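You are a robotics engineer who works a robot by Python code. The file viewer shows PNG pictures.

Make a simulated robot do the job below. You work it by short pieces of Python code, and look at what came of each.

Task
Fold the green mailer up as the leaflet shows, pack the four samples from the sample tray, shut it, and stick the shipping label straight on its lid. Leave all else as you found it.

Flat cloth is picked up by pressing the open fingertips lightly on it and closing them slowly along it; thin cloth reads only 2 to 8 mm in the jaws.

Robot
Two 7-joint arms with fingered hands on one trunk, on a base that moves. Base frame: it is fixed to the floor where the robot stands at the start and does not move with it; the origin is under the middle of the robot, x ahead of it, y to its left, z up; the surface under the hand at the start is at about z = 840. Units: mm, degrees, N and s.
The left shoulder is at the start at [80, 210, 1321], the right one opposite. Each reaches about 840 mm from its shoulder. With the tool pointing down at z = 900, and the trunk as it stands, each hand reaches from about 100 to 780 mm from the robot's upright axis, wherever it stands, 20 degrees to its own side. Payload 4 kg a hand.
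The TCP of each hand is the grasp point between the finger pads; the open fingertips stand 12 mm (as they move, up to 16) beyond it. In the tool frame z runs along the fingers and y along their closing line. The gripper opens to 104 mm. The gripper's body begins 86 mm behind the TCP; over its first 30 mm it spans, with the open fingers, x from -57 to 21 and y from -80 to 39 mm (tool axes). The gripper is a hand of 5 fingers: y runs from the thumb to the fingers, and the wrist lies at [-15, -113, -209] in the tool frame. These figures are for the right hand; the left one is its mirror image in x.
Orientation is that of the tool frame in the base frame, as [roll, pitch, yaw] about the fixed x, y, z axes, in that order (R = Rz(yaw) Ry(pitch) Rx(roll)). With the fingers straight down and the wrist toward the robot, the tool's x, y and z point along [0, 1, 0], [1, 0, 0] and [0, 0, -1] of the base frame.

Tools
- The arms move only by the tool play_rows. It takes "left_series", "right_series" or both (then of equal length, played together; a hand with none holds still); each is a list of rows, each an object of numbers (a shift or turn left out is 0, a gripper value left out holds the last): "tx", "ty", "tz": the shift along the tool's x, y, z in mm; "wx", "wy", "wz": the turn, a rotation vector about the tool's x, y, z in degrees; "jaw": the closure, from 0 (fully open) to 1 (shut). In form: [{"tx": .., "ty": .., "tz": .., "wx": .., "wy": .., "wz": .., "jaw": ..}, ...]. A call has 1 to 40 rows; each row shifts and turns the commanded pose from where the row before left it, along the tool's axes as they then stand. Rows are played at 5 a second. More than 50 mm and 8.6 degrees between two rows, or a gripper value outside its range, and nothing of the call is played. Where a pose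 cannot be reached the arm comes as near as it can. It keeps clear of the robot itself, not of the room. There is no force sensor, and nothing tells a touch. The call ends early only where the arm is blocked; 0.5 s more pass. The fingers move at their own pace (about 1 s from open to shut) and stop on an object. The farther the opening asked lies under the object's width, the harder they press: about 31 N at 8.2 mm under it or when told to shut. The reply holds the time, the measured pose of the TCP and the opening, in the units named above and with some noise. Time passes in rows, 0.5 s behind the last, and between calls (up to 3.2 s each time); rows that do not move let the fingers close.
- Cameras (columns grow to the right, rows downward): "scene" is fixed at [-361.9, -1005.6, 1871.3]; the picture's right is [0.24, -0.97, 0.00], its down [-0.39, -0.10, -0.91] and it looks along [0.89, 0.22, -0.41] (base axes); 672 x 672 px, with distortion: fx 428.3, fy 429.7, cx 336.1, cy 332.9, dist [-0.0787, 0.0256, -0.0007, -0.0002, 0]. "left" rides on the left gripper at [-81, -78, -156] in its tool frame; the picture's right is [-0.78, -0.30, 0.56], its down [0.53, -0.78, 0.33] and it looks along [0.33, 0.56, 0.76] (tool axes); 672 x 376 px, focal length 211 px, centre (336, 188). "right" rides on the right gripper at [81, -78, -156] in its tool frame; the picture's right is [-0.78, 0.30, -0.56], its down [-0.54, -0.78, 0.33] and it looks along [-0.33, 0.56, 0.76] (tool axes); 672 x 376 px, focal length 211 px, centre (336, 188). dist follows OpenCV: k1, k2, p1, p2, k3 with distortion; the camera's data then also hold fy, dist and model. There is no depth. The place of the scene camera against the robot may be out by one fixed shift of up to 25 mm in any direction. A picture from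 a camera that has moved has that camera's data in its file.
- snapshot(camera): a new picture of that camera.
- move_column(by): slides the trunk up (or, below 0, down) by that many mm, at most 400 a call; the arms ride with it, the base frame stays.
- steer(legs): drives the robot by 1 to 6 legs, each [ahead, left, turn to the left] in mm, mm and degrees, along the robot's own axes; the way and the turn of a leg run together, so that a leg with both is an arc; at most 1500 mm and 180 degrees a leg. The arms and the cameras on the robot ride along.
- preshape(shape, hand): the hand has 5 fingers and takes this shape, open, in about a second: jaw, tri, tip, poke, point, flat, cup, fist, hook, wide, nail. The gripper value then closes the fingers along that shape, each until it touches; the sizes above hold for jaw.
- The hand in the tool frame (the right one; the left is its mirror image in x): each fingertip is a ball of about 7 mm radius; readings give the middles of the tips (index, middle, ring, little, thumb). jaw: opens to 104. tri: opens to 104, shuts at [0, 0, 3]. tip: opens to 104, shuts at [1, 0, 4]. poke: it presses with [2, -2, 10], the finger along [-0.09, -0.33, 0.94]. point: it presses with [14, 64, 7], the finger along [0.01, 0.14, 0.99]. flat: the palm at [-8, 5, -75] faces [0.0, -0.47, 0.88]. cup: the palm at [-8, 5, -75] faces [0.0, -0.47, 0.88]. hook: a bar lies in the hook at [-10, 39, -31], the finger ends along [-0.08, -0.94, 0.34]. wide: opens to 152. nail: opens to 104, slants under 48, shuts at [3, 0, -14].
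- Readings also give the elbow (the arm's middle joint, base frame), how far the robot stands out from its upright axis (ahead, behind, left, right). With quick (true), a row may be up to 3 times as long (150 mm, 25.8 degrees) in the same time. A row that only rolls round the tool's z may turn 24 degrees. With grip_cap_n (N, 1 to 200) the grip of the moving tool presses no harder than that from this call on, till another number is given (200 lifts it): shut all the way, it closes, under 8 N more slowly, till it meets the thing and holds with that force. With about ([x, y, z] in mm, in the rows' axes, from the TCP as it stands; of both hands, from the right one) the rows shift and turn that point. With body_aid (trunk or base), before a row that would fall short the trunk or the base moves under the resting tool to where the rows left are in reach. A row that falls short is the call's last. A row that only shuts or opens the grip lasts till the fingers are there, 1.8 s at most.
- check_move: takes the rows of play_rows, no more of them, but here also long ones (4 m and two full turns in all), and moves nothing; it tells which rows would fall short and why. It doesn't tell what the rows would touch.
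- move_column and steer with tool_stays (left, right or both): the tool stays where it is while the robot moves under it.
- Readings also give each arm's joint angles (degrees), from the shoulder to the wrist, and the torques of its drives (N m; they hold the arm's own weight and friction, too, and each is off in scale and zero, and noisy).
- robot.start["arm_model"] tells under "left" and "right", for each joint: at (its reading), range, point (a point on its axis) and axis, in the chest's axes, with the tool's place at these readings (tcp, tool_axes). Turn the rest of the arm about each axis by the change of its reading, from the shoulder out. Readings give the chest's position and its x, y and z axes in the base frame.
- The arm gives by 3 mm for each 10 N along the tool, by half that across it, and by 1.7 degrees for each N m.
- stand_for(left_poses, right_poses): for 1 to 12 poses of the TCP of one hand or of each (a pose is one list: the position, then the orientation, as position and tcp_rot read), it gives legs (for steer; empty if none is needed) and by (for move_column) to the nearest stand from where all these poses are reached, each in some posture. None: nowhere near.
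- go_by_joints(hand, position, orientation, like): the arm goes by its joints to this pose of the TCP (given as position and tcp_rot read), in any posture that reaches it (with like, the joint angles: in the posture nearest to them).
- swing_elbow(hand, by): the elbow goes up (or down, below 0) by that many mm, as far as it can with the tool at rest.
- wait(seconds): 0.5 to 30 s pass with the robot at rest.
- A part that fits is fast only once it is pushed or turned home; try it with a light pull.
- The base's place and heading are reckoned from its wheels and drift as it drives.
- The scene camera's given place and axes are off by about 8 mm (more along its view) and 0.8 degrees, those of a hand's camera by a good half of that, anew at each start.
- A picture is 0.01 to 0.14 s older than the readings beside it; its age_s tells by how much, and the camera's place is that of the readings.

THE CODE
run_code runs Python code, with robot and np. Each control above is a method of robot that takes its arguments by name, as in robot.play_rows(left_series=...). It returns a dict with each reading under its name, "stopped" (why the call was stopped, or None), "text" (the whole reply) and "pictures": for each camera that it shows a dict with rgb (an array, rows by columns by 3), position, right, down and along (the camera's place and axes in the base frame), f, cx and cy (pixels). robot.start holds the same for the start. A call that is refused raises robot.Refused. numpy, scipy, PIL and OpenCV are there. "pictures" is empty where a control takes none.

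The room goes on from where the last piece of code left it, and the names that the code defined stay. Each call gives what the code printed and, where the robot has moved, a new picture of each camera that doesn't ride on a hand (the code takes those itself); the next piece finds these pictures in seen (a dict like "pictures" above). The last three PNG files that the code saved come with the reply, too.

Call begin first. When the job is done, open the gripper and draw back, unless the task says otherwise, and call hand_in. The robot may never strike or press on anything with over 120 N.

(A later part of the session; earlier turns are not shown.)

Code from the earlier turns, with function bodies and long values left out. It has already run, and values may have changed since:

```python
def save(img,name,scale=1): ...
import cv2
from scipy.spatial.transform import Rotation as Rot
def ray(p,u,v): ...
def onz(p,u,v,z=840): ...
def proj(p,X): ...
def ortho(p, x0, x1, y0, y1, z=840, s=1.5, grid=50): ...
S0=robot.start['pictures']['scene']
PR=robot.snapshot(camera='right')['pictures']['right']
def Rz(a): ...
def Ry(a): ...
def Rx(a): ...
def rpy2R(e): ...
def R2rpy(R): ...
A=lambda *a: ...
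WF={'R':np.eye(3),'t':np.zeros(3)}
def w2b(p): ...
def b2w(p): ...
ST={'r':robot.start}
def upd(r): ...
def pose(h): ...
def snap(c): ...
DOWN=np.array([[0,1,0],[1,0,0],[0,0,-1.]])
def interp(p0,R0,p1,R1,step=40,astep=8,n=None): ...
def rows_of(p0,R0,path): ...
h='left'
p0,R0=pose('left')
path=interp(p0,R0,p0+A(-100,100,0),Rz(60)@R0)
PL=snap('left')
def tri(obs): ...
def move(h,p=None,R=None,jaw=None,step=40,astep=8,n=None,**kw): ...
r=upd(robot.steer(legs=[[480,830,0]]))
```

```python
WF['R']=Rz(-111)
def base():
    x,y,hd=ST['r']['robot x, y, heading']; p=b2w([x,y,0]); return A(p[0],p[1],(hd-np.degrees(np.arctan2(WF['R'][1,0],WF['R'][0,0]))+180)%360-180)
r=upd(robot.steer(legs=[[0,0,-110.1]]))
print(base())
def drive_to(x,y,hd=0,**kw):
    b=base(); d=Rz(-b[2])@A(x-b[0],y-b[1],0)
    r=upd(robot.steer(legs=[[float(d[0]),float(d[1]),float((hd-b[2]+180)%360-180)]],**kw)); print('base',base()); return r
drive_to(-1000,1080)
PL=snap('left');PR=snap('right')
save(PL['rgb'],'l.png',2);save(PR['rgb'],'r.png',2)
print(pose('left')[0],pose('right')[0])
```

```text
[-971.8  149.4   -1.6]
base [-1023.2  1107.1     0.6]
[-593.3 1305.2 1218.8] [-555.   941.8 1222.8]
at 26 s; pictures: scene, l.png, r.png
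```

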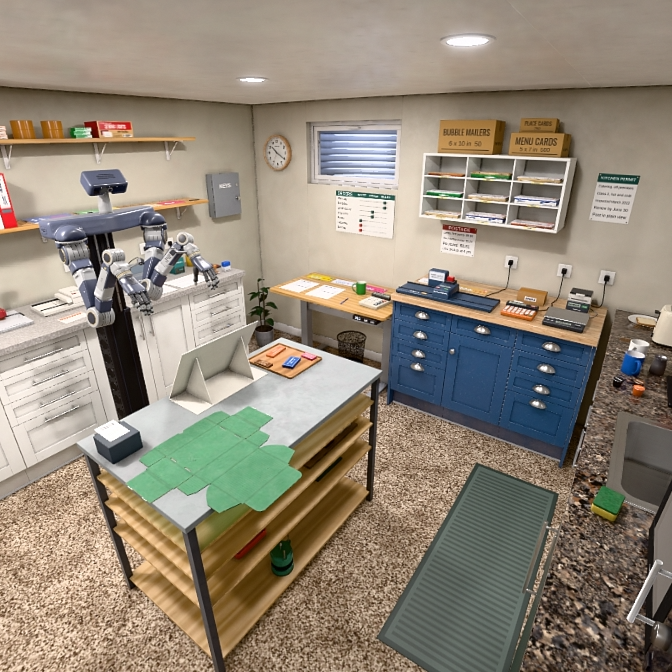

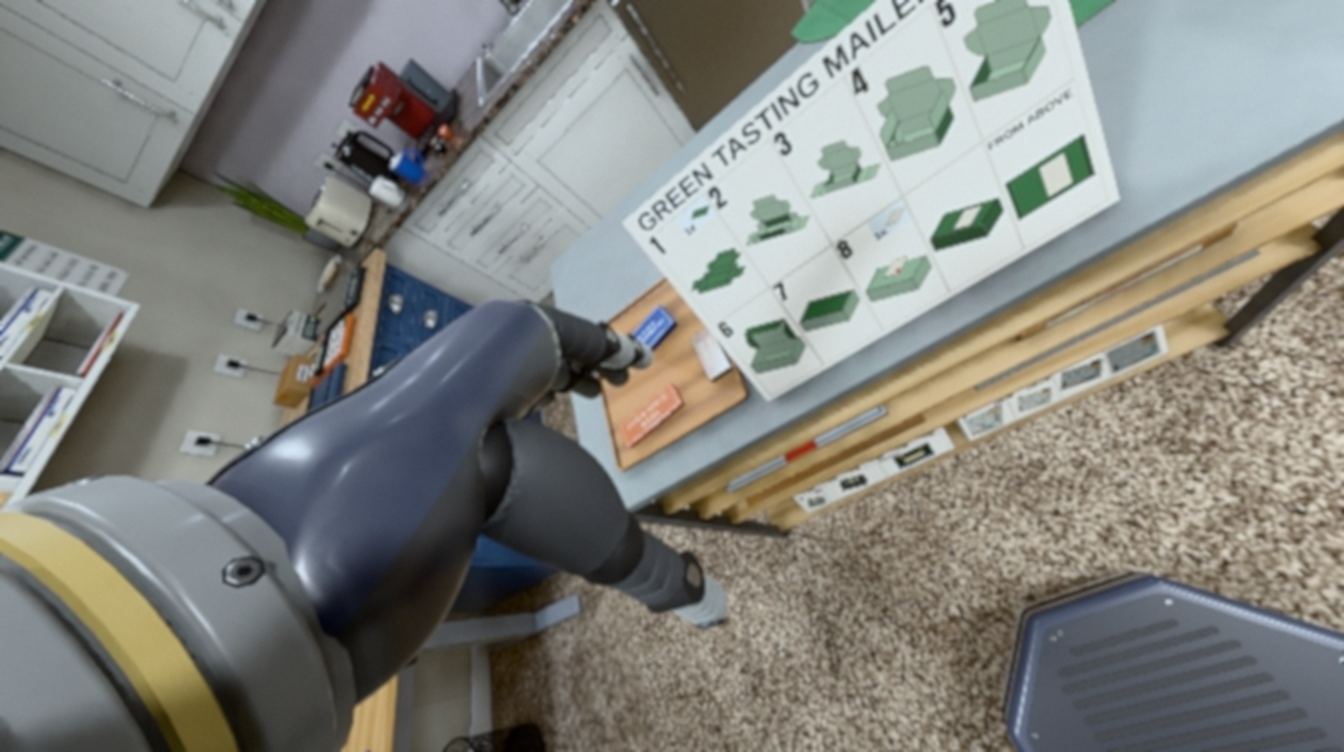

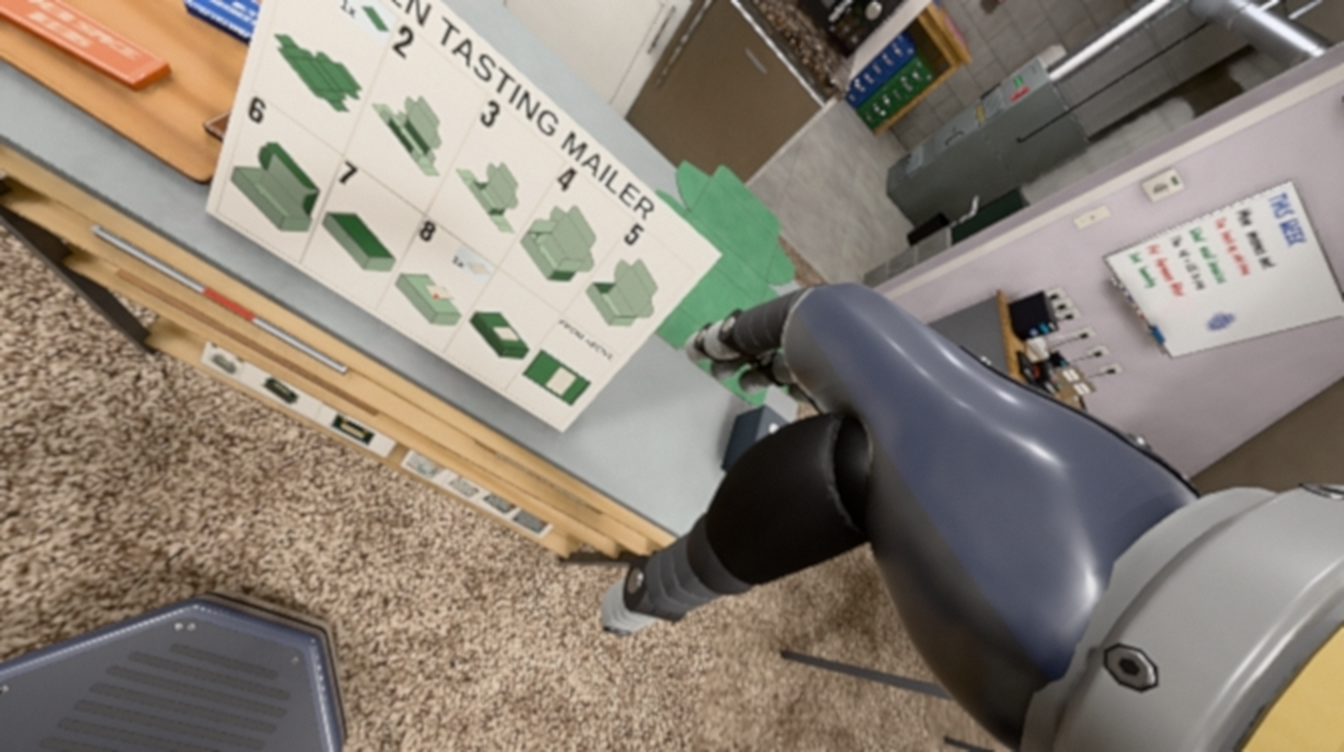

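```python
print(tri([(PL,768/2,401/2),(PR,207/2,211/2)]),tri([(PL,1120/2,200/2),(PR,563/2,431/2)]))
print(tri([(PL,658/2,247/2),(PR,0,0)]) , tri([(PL,947/2,12/2),(PR,634/2,235/2)]), tri([(PL,718/2,198/2),(PR,404/2,42/2)]))
def toW(p):
    p=dict(p); p['position']=b2w(p['position'])
    for k in('right','down','along'): p[k]=WF['R'].T@np.array(p[k])
    return p
SW=toW(S0)
print(b2w([910.9,-80.3,1127.3]),b2w([1296.5,-229.8,1125.1]))
print(ST['r']['right_joint angles'],ST['r']['left_joint angles'])
```

```text
(array([-408.5, 1339.7,  840.7]), [2.5, 2.5]) (array([-413.2,  905.6,  822.5]), [1.8, 1.8])
(array([-496.9, 1254.6, 1195. ]), [35.5, 35.5]) (array([-276.6,  986.6, 1056.9]), [3.7, 3.7]) (array([-279.7, 1237.4, 1065.3]), [3.9, 3.9])
[-251.5  879.2 1127.3] [-250.1 1292.7 1125.1]
[6.2, 34.3, -14.9, 118.7, 3.3, -115.3, 11.3] [-46.7, 44.7, 55.9, 126.7, -30.0, -109.9, -34.7]
at 26 s; pictures: none, as the robot has not moved
```

```python
def planeview(p,O,ex,ey,w,h,s=3):
    xs=np.arange(0,w,1/s); ys=np.arange(0,h,1/s)
    X,Y=np.meshgrid(xs,ys)
    P=O+X.reshape(-1,1)*ex+Y.reshape(-1,1)*ey
    uv,d=proj(p,P); uv[d<=0]=-10
    m=uv.reshape(X.shape+(2,)).astype(np.float32)
    return cv2.remap(p['rgb'],m[...,0],m[...,1],cv2.INTER_LANCZOS4)
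LO=A(-245,1345,1115); Lex=A(0,-1,0); Ley=A(-0.515,0,-0.857)
def check(h,p,R):
    p0,R0=pose(h); r=robot.check_move(**{h+'_series':rows_of(p0,R0,[(np.array(p,float),R)])}); return r['text']
move('left',A(-620,1400,1220),DOWN)
upd(robot.move_column(by=-100))
move('right',A(-560,1000,1100),DOWN,jaw=1)
move('right',A(-500,1060,960),Ry(-15)@DOWN)
PR=snap('right'); save(PR['rgb'],'r.png',2)
save(planeview(PR,LO,Lex,Ley,450,330),'lf.png')
```

```text
right off by [ 3.1 -1.  -0.5] 0.2 deg
at 32 s; pictures: scene, r.png, lf.png
```

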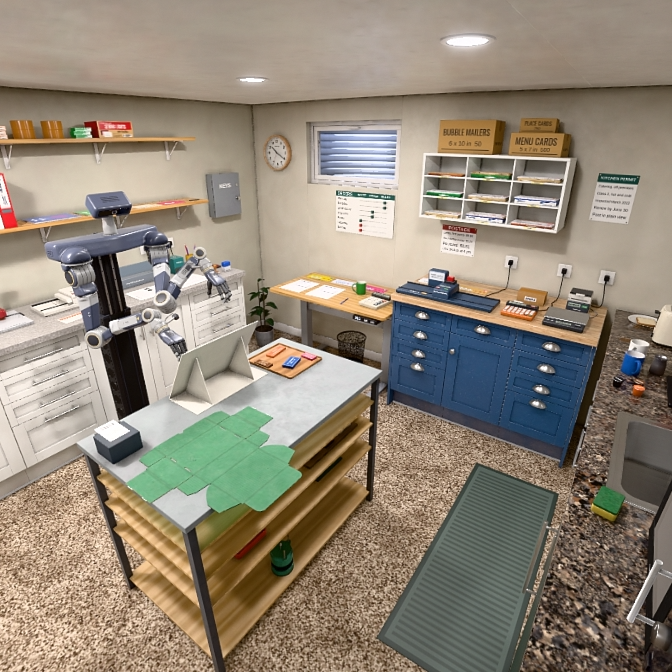

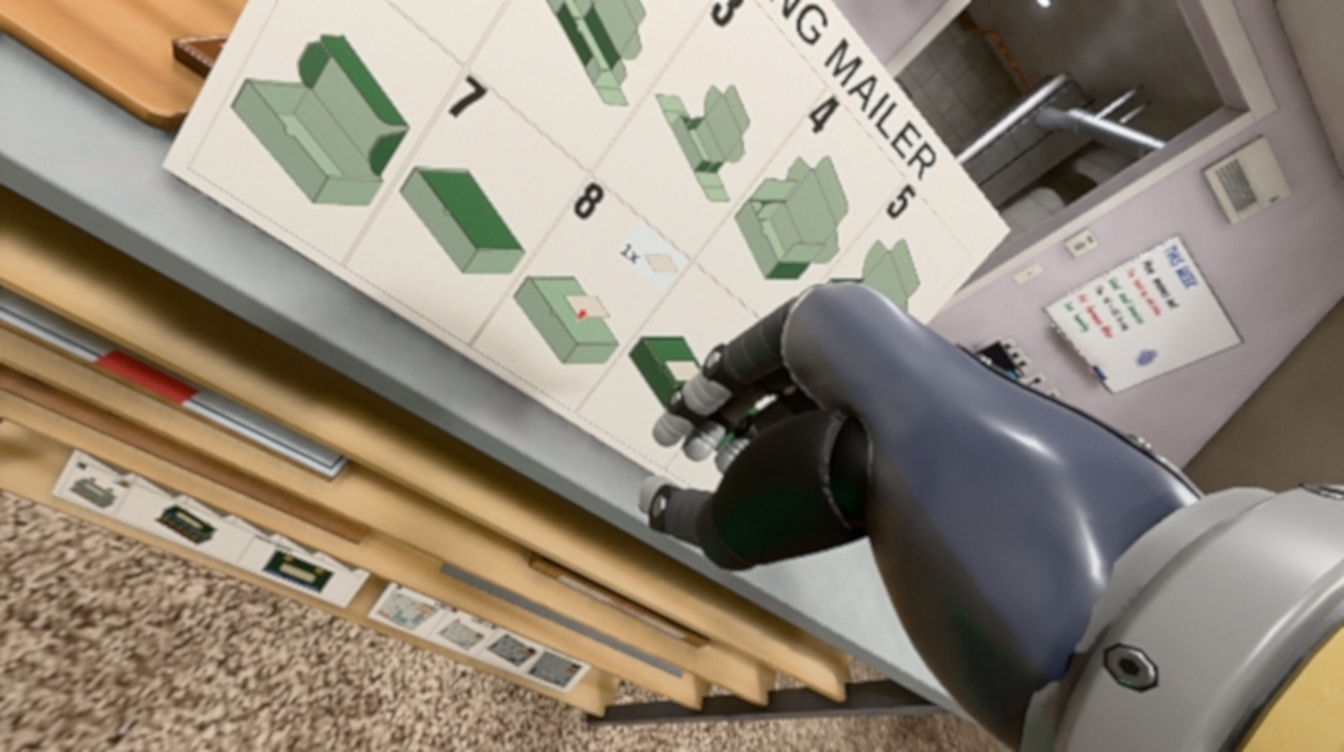

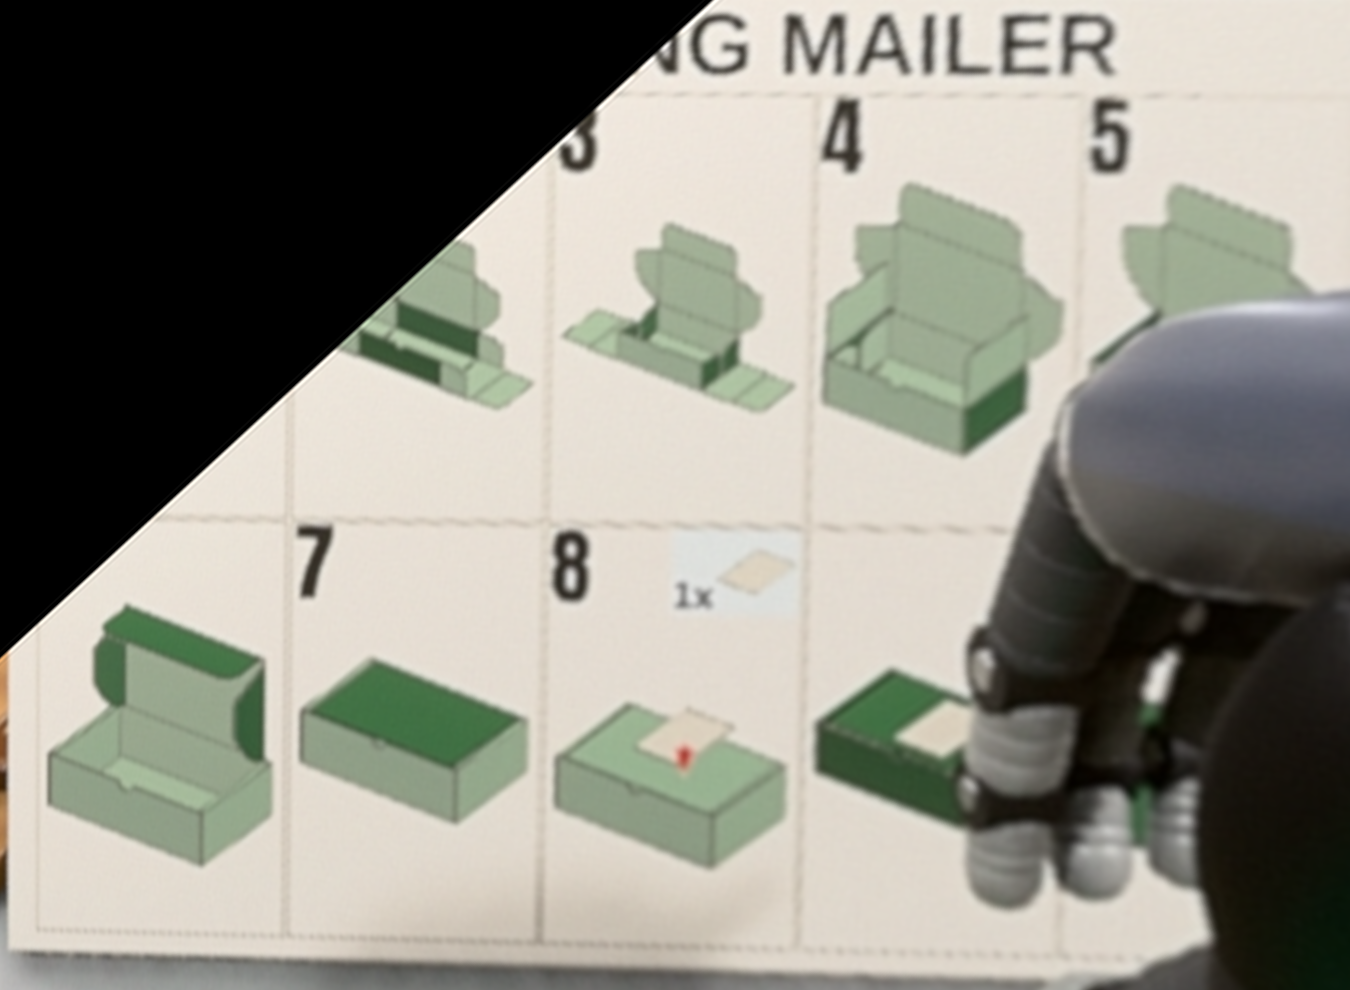

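```python
move('right',A(-450,1130,1040),Ry(-15)@DOWN)
P1=snap('right')
save(planeview(P1,LO,Lex,Ley,300,200,4),'lf1.png')
move('right',A(-440,900,1030),Ry(-15)@DOWN)
P2=snap('right')
save(planeview(P2,LO+Lex*170,Lex,Ley,300,200,4),'lf2.png')
move('right',A(-490,860,940),Ry(-15)@DOWN)
P3=snap('right')
save(planeview(P3,LO+Lex*170+Ley*140,Lex,Ley,300,200,4),'lf3.png')
```

```text
right off by [1.3 4.2 2.1] 0.4 deg
right off by [-5.1  0.7 -1.8] 0.2 deg
at 37 s; pictures: scene, lf1.png, lf2.png, lf3.png
```

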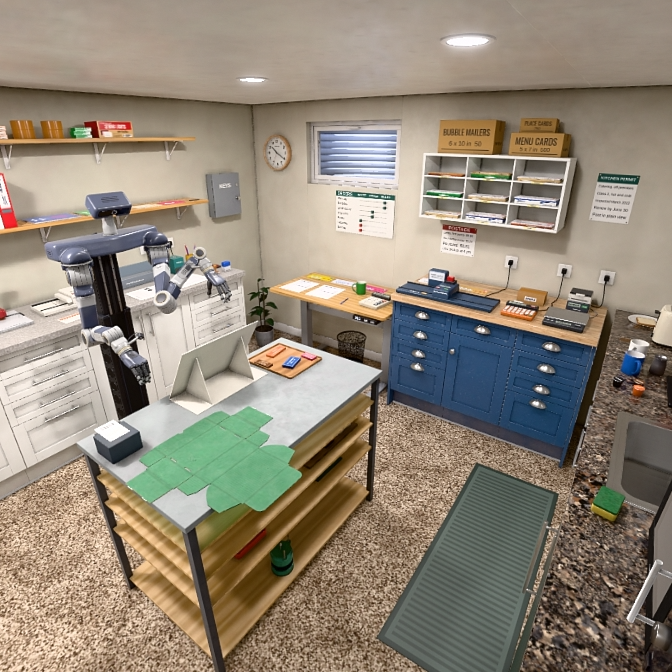

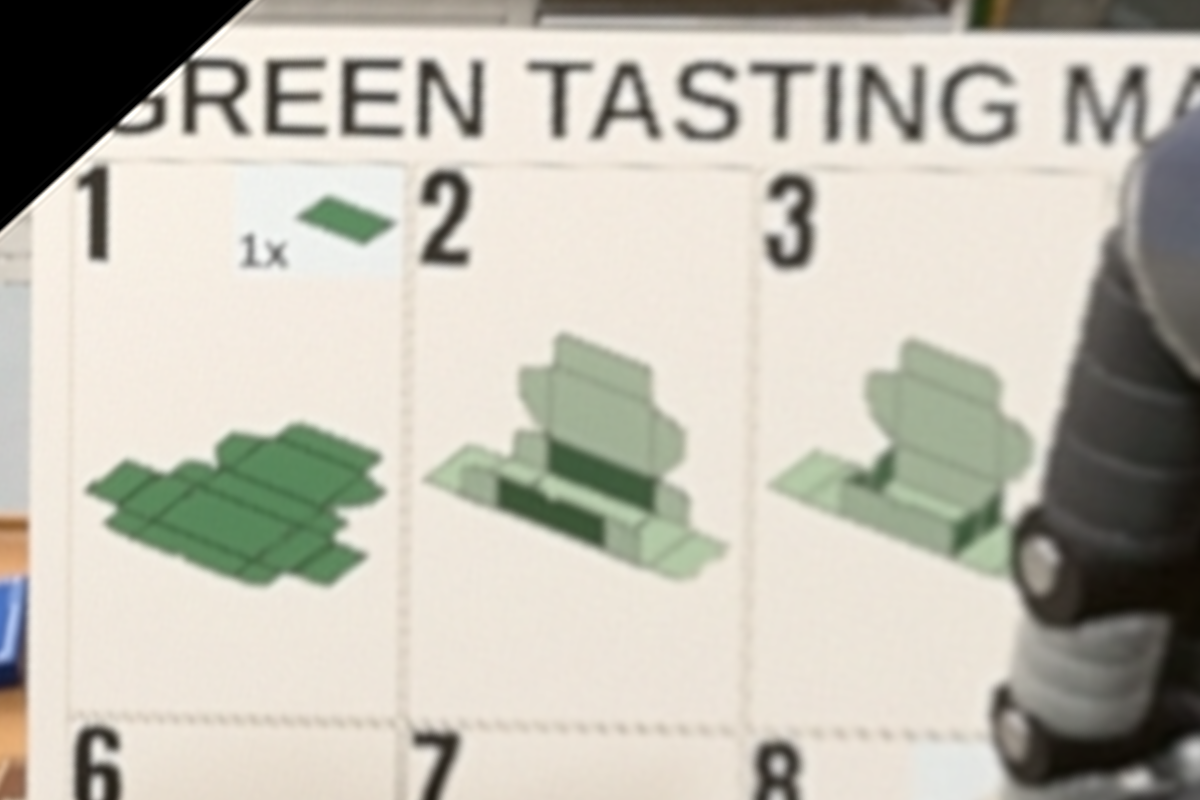

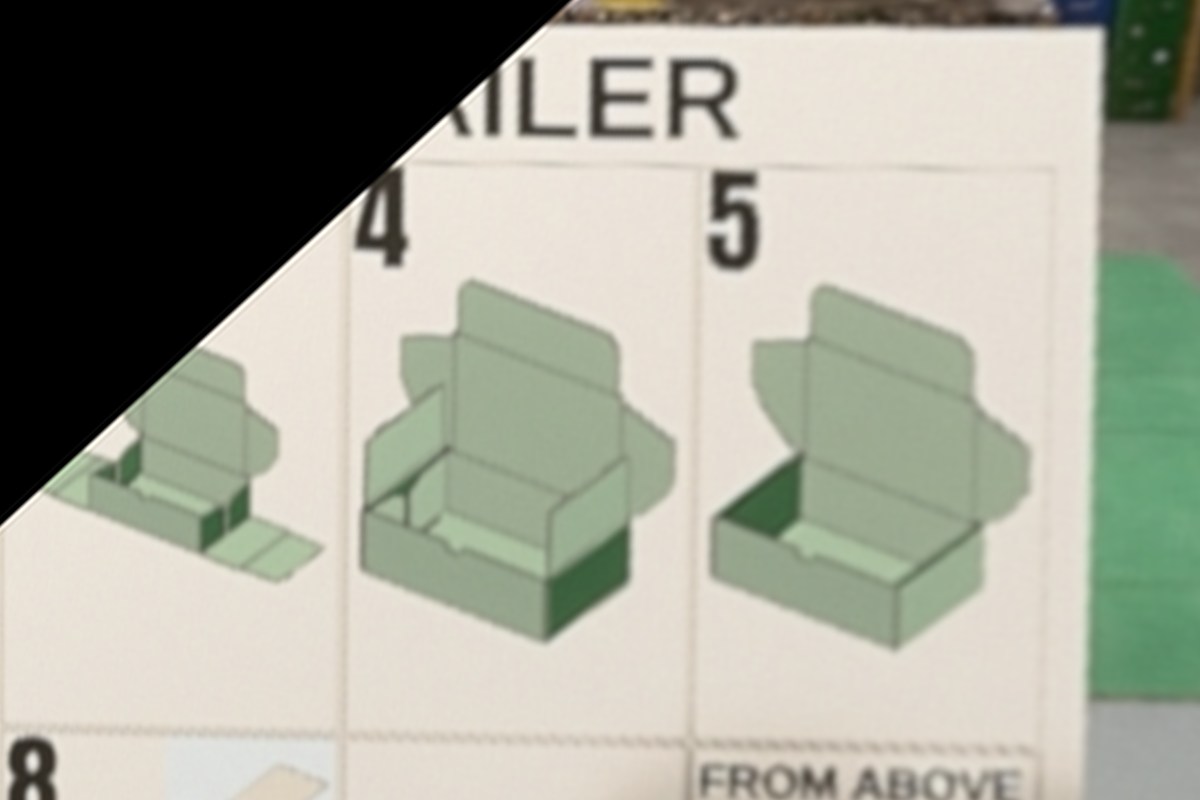

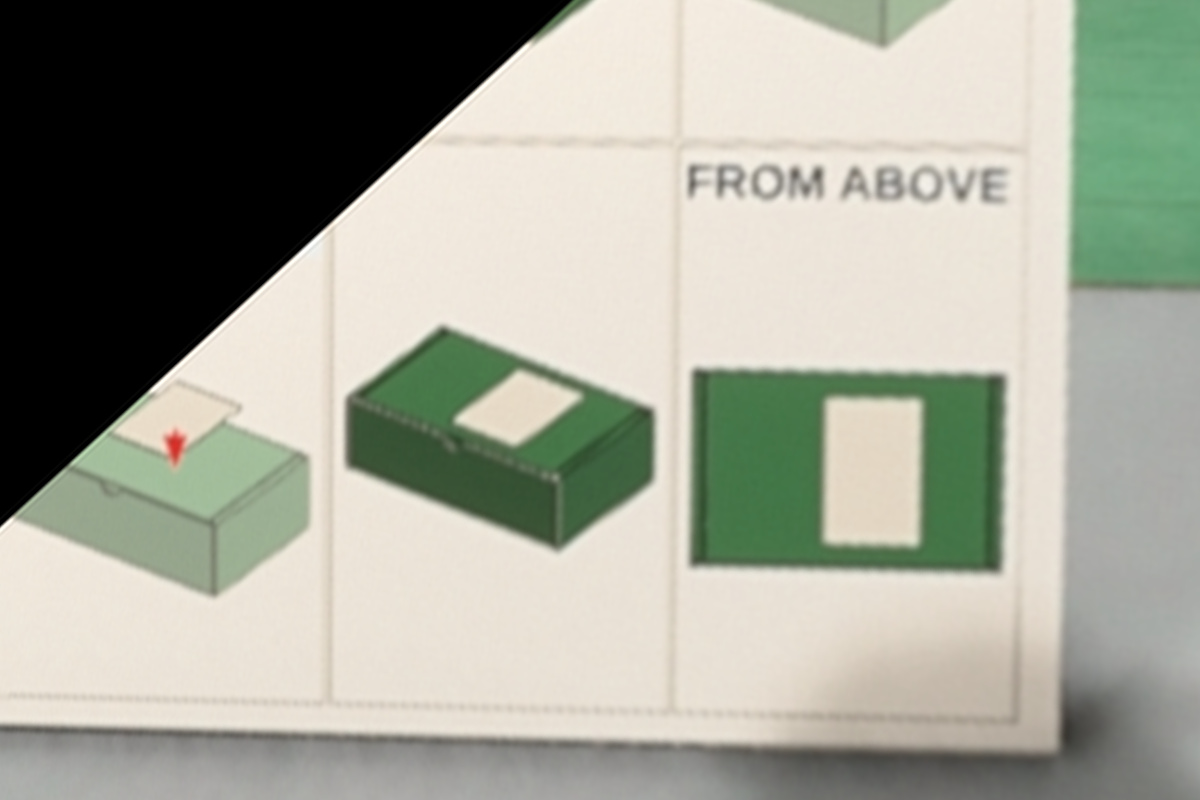

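```python
move('right',A(-600,900,1120),DOWN,jaw=0)
upd(robot.move_column(by=100))
move('left',A(-380,1600,1100),DOWN)
PL=snap('left'); save(PL['rgb'],'l.png',2)
save(ortho(PL,-480,-50,1300,1750,z=850,s=2.2),'o.png')
move('left',A(-600,1330,1220),DOWN)
drive_to(-800,780)
move('right',A(-330,520,1100),DOWN)
PR=snap('right'); save(PR['rgb'],'r.png',2)
```

```text
base [-793.8  772.    -0.5]
right off by [ 1.9 -3.9 -1.3] 0.4 deg
at 55 s; pictures: scene, l.png, o.png, r.png
```

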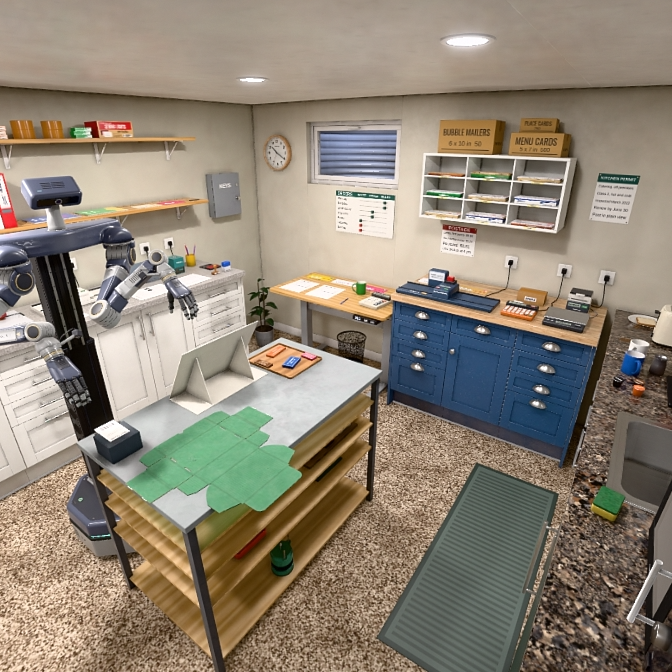

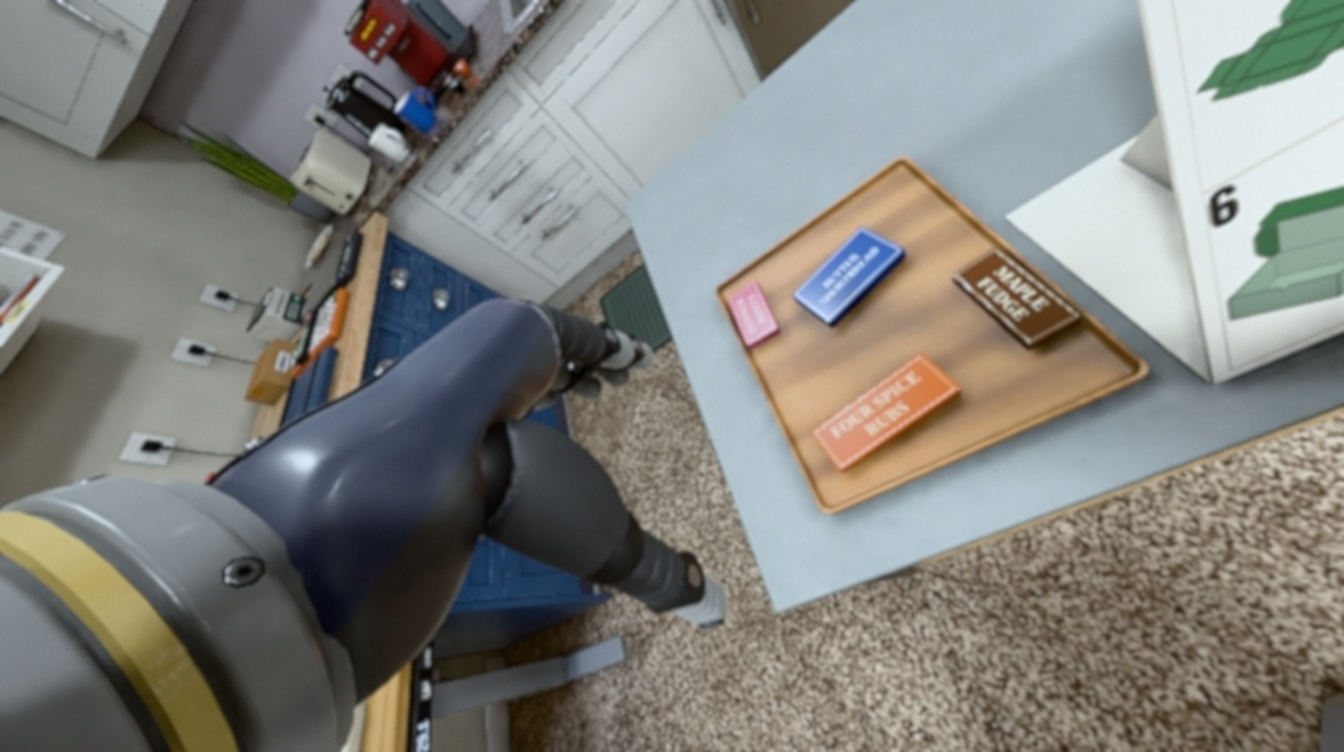

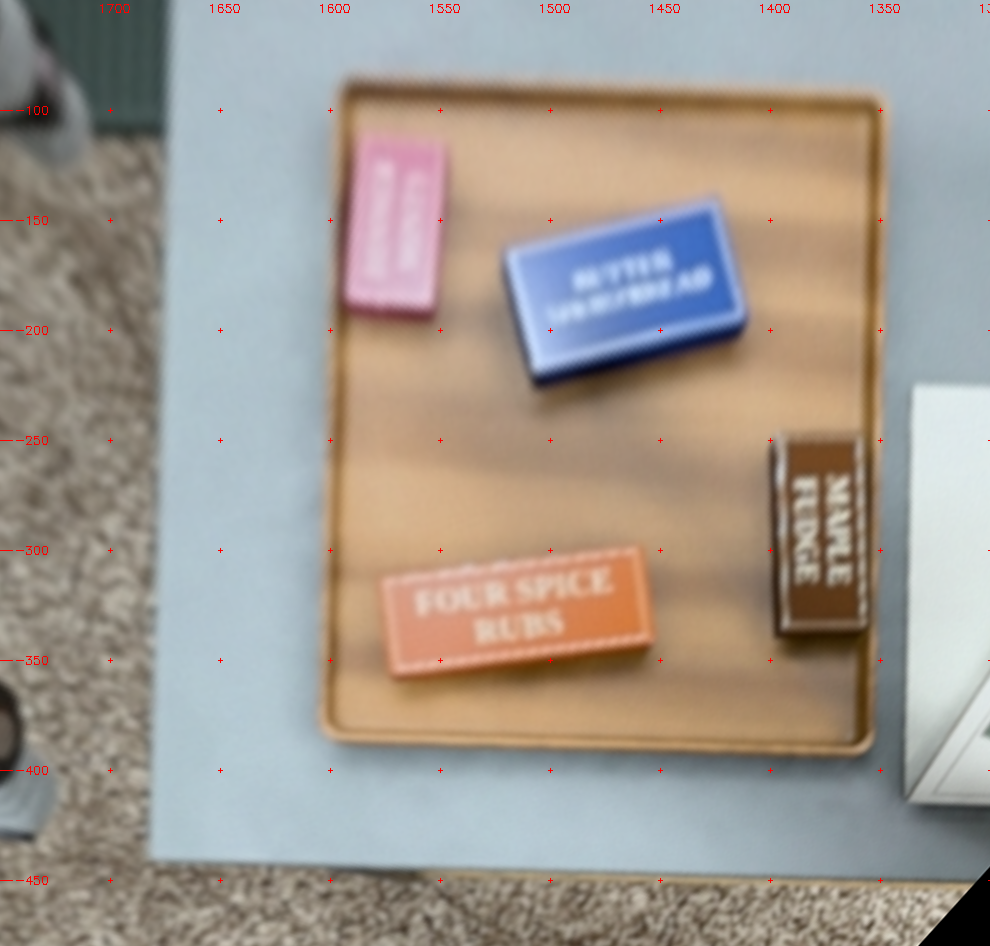

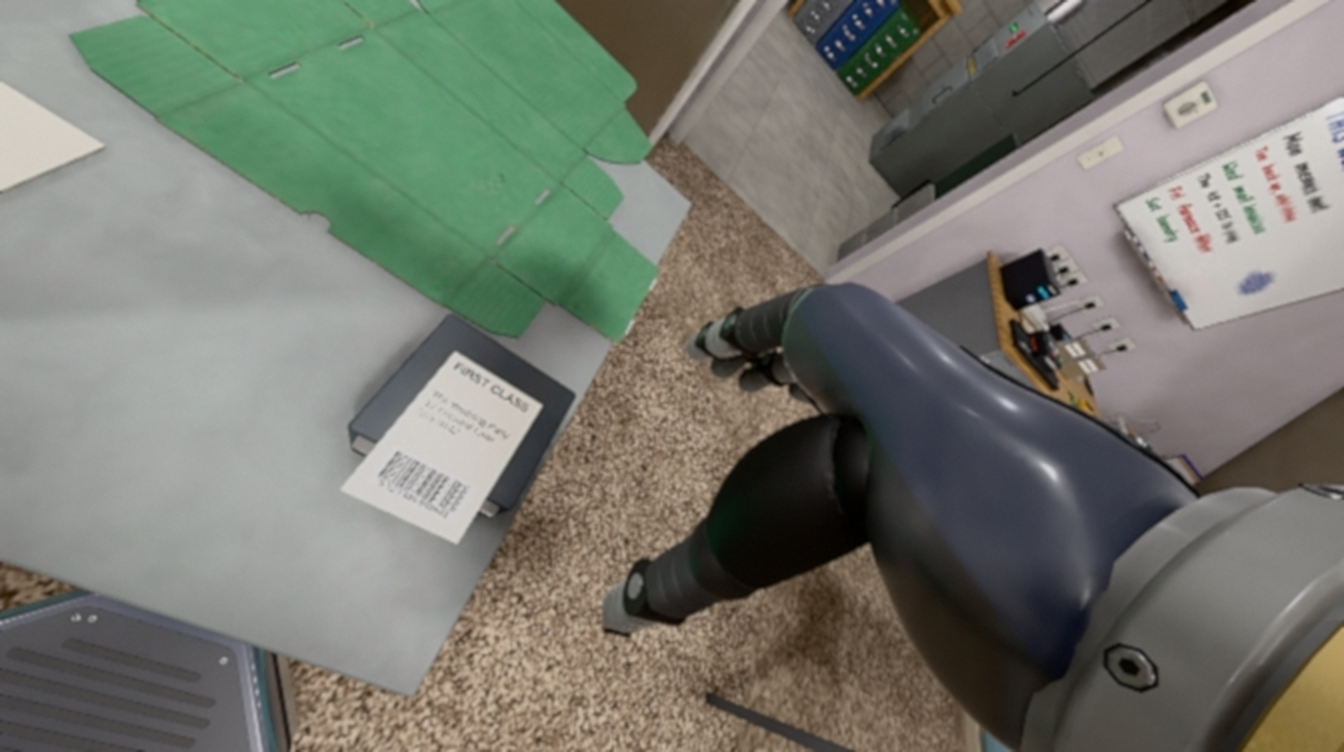

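```python
move('right',A(-360,570,1220),DOWN)
move('left',A(-380,980,1220),DOWN)
drive_to(-800,80)
drive_to(-780,80,90)
drive_to(0,130,90)
WF['R']=Rz(-21)
SV=toW(S0)
print(base(),pose('left')[0],pose('right')[0])
upd(robot.move_column(by=-100))
PL=snap('left');PR=snap('right')
save(ortho(PL,450,1150,-350,480,z=840,s=1.2),'o.png');save(ortho(PR,450,1150,-350,480,z=840,s=1.2),'o2.png')
```

```text
base [-796.9   75.6   -1.1]
base [-801.4   84.3   90.1]
base [ 20.6 128.3  89.1]
[128.3 -20.6  -0.9] [ 544.7  184.4 1221.5] [ 562.1 -222.9 1219.4]
at 77 s; pictures: scene, o.png, o2.png
```

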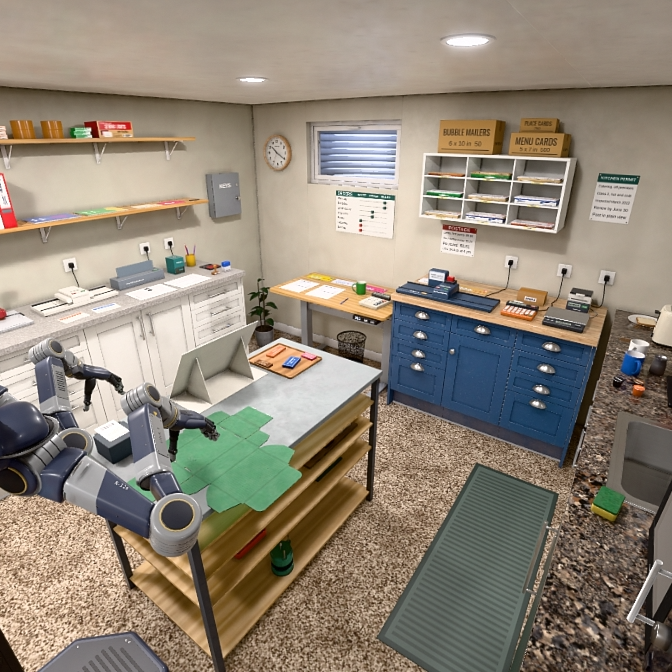

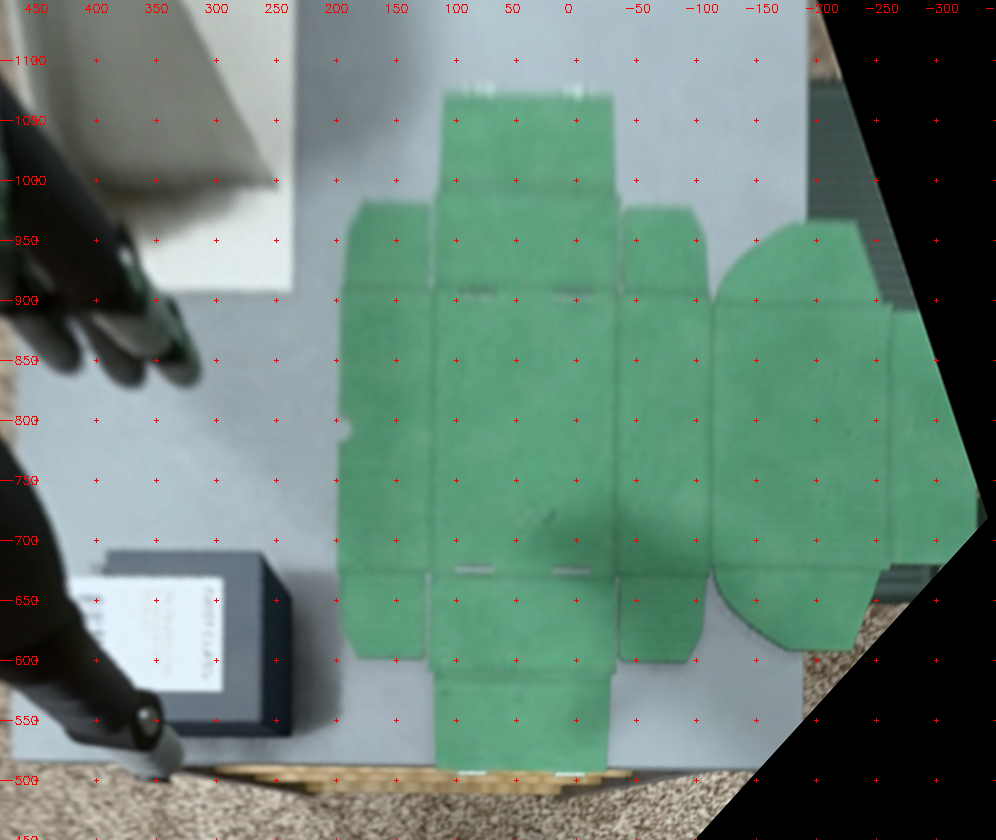

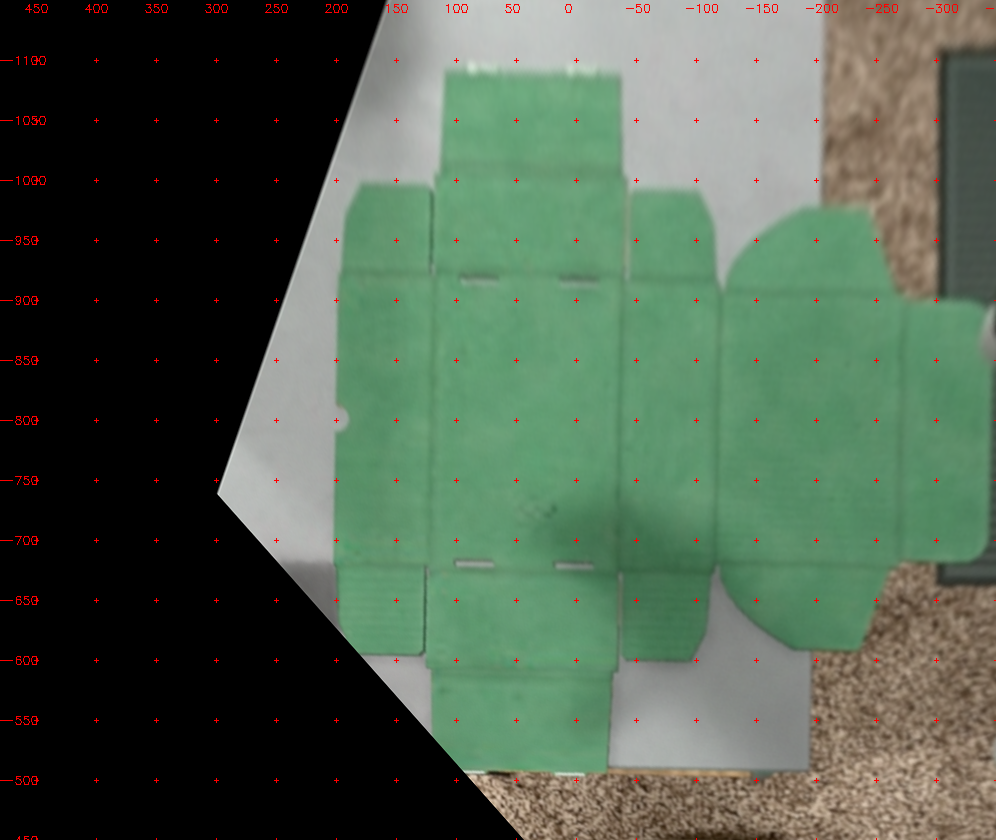

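```python
CAL={'left':[],'right':[]}
def calshot(h):
    upd(robot.wait(seconds=0.6))
    p=snap(h); CAL[h].append(p); return p
move('left',A(480,330,1150),DOWN,jaw=1)
for p,R in [((600,-150,1050),DOWN),((700,-100,1000),Ry(10)@DOWN),((680,-60,1080),Rz(35)@DOWN),((700,-200,1020),Rz(-25)@Rx(-10)@DOWN),((760,-180,1000),Rz(15)@Ry(-20)@DOWN),((640,-120,960),Rz(20)@Rx(15)@DOWN),((720,-40,1030),Rz(70)@DOWN)]:
    move('right',A(*p),R,jaw=1); calshot('right')
move('right',A(500,-330,1120),DOWN)
for p,R in [((600,150,1080),DOWN),((700,130,1000),Ry(10)@DOWN),((680,60,1080),Rz(-35)@DOWN),((700,200,1040),Rz(25)@Rx(10)@DOWN),((760,160,1000),Rz(-15)@Ry(-20)@DOWN),((640,140,990),Rz(-20)@Rx(-15)@DOWN),((720,80,1030),Rz(-70)@DOWN)]:
    move('left',A(*p),R,jaw=1); calshot('left')
move('left',A(520,250,1120),DOWN)
def sheet(ims,cols):
    h=max(i.shape[0] for i in ims);w=max(i.shape[1] for i in ims)
    rows=(len(ims)+cols-1)//cols; o=np.zeros((rows*h,cols*w,3),np.uint8)
    for k,i in enumerate(ims): o[k//cols*h:k//cols*h+i.shape[0],k%cols*w:k%cols*w+i.shape[1]]=i
    return o
save(sheet([ortho(p,450,1150,-380,300,s=0.5,grid=0) for p in CAL['right']+CAL['left']],4),'o.png')
```

```text
right off by [ 2.6 -0.6 -2.4] 0.5 deg
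left off by [ 2.3  3.5 -0.1] 0.4 deg
at 119 s; pictures: scene, o.png
```

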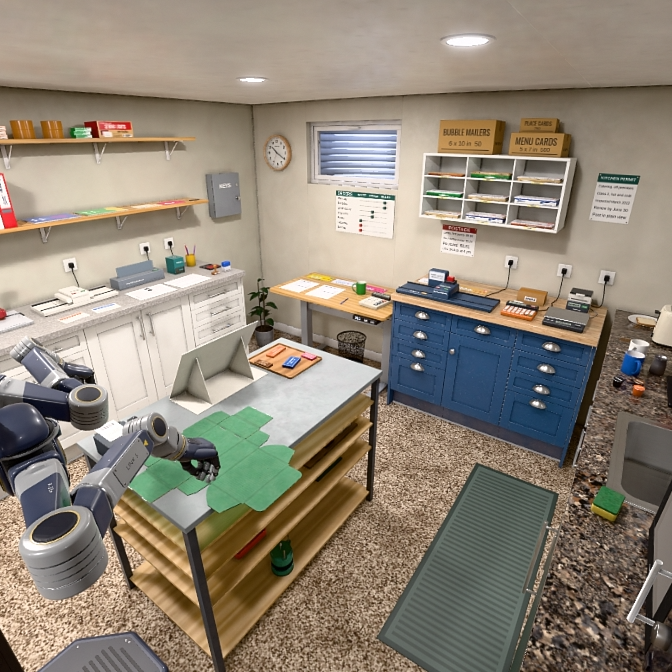

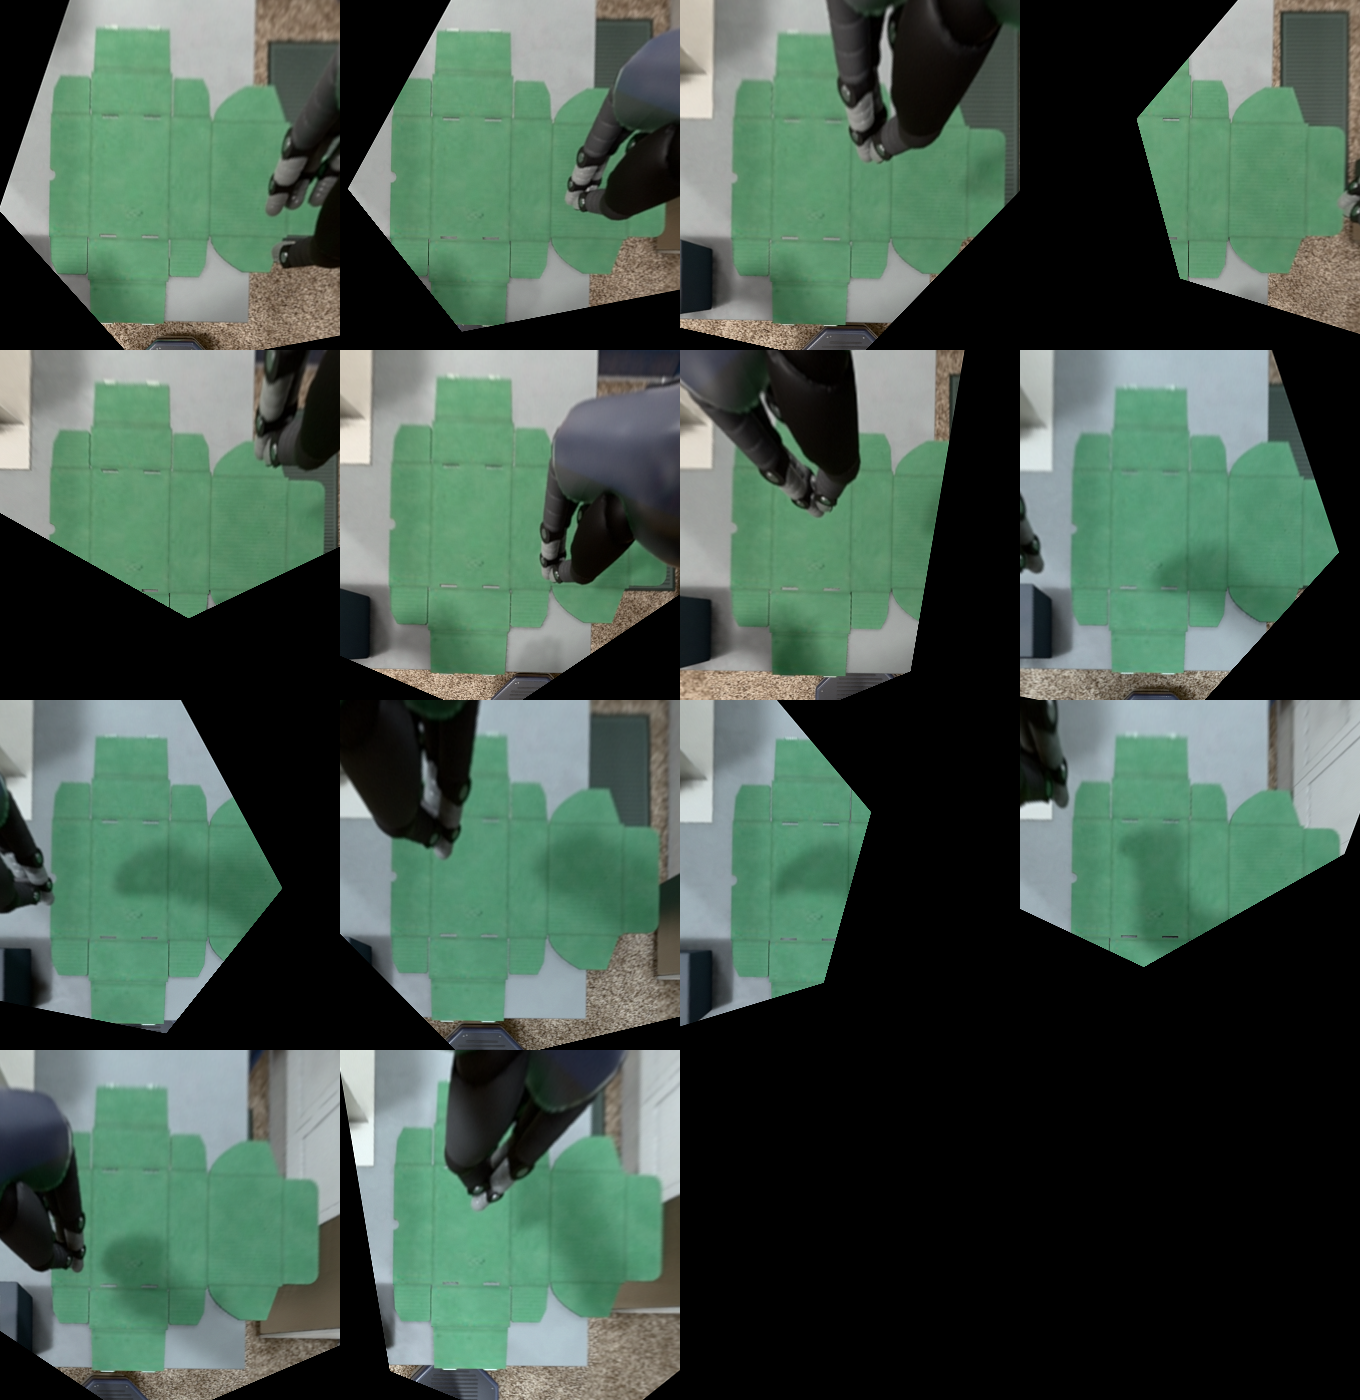

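```python
from scipy.optimize import least_squares
def green(im):
    f=im.astype(np.float32)+4
    return np.clip((f[...,1]-np.maximum(f[...,0],f[...,2]))/f[...,1]/0.2,0,1).astype(np.float32)
X0,X1,Y0,Y1=450,1150,-380,300
def corr(p,c):
    # c: rotvec(deg, camera axes), shift (camera axes), focal scale
    q=dict(p); Rc=np.stack([p['right'],p['down'],p['along']],1)
    u,_,vt=np.linalg.svd(Rc);Rc=u@vt
    Rn=Rc@Rot.from_rotvec(np.radians(c[:3])).as_matrix()
    q['right'],q['down'],q['along']=Rn.T; q['position']=p['position']+Rc@c[3:6]; q['f']=p['f']*(1+c[6]); return q
CC={'left':np.zeros(7),'right':np.zeros(7)}; ZB=840
feats=[(605,190),(605,127),(597,-40),(600,-98),(995,182),(995,122),(990,-45),(990,-103),(1088,108),(1090,-37),(802,195),(680,85),(679,3),(917,82),(915,-2),(672,-114),(910,-119),(608,-235),(975,-243),(898,-268),(680,-263),(685,-340),(895,-340),(510,120),(510,-26),(592,122),(592,-32)]
views=[('right',PR),('left',PL)]+[(h,p) for h in CAL for p in CAL[h]]
for it in range(3):
    ref=green(ortho(corr(PR,CC['right']),X0,X1,Y0,Y1,z=ZB,s=1,grid=0))
    obs=[]
    for vi,(h,p) in enumerate(views):
        q=corr(p,CC[h]); o=ortho(q,X0,X1,Y0,Y1,z=ZB,s=1,grid=0); g=green(o); sr=[22,8,5][it]
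        for fi,(x,y) in enumerate(feats):
            r,c=int(X1-x),int(Y1-y); w=20
            if min(r,c)-w-sr<0 or c+w+sr>=g.shape[1] or r+w+sr>=g.shape[0]: continue
            m=cv2.matchTemplate(g[r-w-sr:r+w+sr+1,c-w-sr:c+w+sr+1],ref[r-w:r+w+1,c-w:c+w+1],cv2.TM_CCOEFF_NORMED)
            i,j=np.unravel_index(m.argmax(),m.shape)
            if m.max()<0.8 or i in(0,2*sr) or j in(0,2*sr): continue
            if (o[r-sr+i-w:r-sr+i+w,c-sr+j-w:c-sr+j+w].max(2)<45).mean()>0.02: continue
            di=.5*(m[i-1,j]-m[i+1,j])/(m[i-1,j]-2*m[i,j]+m[i+1,j]); dj=.5*(m[i,j-1]-m[i,j+1])/(m[i,j-1]-2*m[i,j]+m[i,j+1])
            uv=proj(q,[X1-(r+i-sr+di),Y1-(c+j-sr+dj),ZB])[0][0]; obs.append((vi,fi,uv))
    def res(v):
        cc={'left':v[:7],'right':v[7:14]}; z=v[14]; P=np.c_[v[15:].reshape(-1,2),np.full(len(feats),z)]
        U=[proj(corr(p,cc[h]),P)[0] for h,p in views]
        return np.r_[np.concatenate([U[vi][fi]-uv for vi,fi,uv in obs]),v[3:6]/8,v[10:13]/8,v[6]*300,v[13]*300,(v[15:]-np.ravel(feats))/200]
    s=least_squares(res,np.r_[CC['left'],CC['right'],ZB,np.ravel(feats)],loss='soft_l1',f_scale=0.5,x_scale='jac')
    CC={'left':s.x[:7],'right':s.x[7:14]};ZB=s.x[14]
    with np.printoptions(precision=3): print(len(obs),np.median(np.abs(s.fun[:2*len(obs)])),CC,ZB)
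os_=[ortho(corr(p,CC[h]),X0,X1,Y0,Y1,z=ZB,s=2,grid=0).astype(np.float32) for h,p in views]
st=np.stack(os_); st[st.max(3)<50]=np.nan
import warnings; warnings.simplefilter('ignore')
med=np.nan_to_num(np.nanmedian(st,0)).astype(np.uint8)
save(med,'o.png')
```

```text
281 0.2904097022050678 {'left': array([ 0.559,  0.118, -0.137,  6.323, -0.21 , -1.038,  0.   ]), 'right': array([-0.301, -0.196, -0.422, -0.612,  0.128,  9.88 , -0.001])} 841.9162661541262
279 0.30408835817141266 {'left': array([ 0.515,  0.14 , -0.121,  6.282, -0.616, -0.902, -0.001]), 'right': array([-0.393, -0.236, -0.447, -0.133, -0.523,  9.83 , -0.001])} 842.0414718062024
268 0.26569669909768834 {'left': array([ 0.523,  0.116, -0.132,  6.535, -0.552, -0.404, -0.002]), 'right': array([-0.391, -0.234, -0.458, -0.211, -0.515, 10.092, -0.002])} 841.882178313983
at 119 s; pictures: o.png
```

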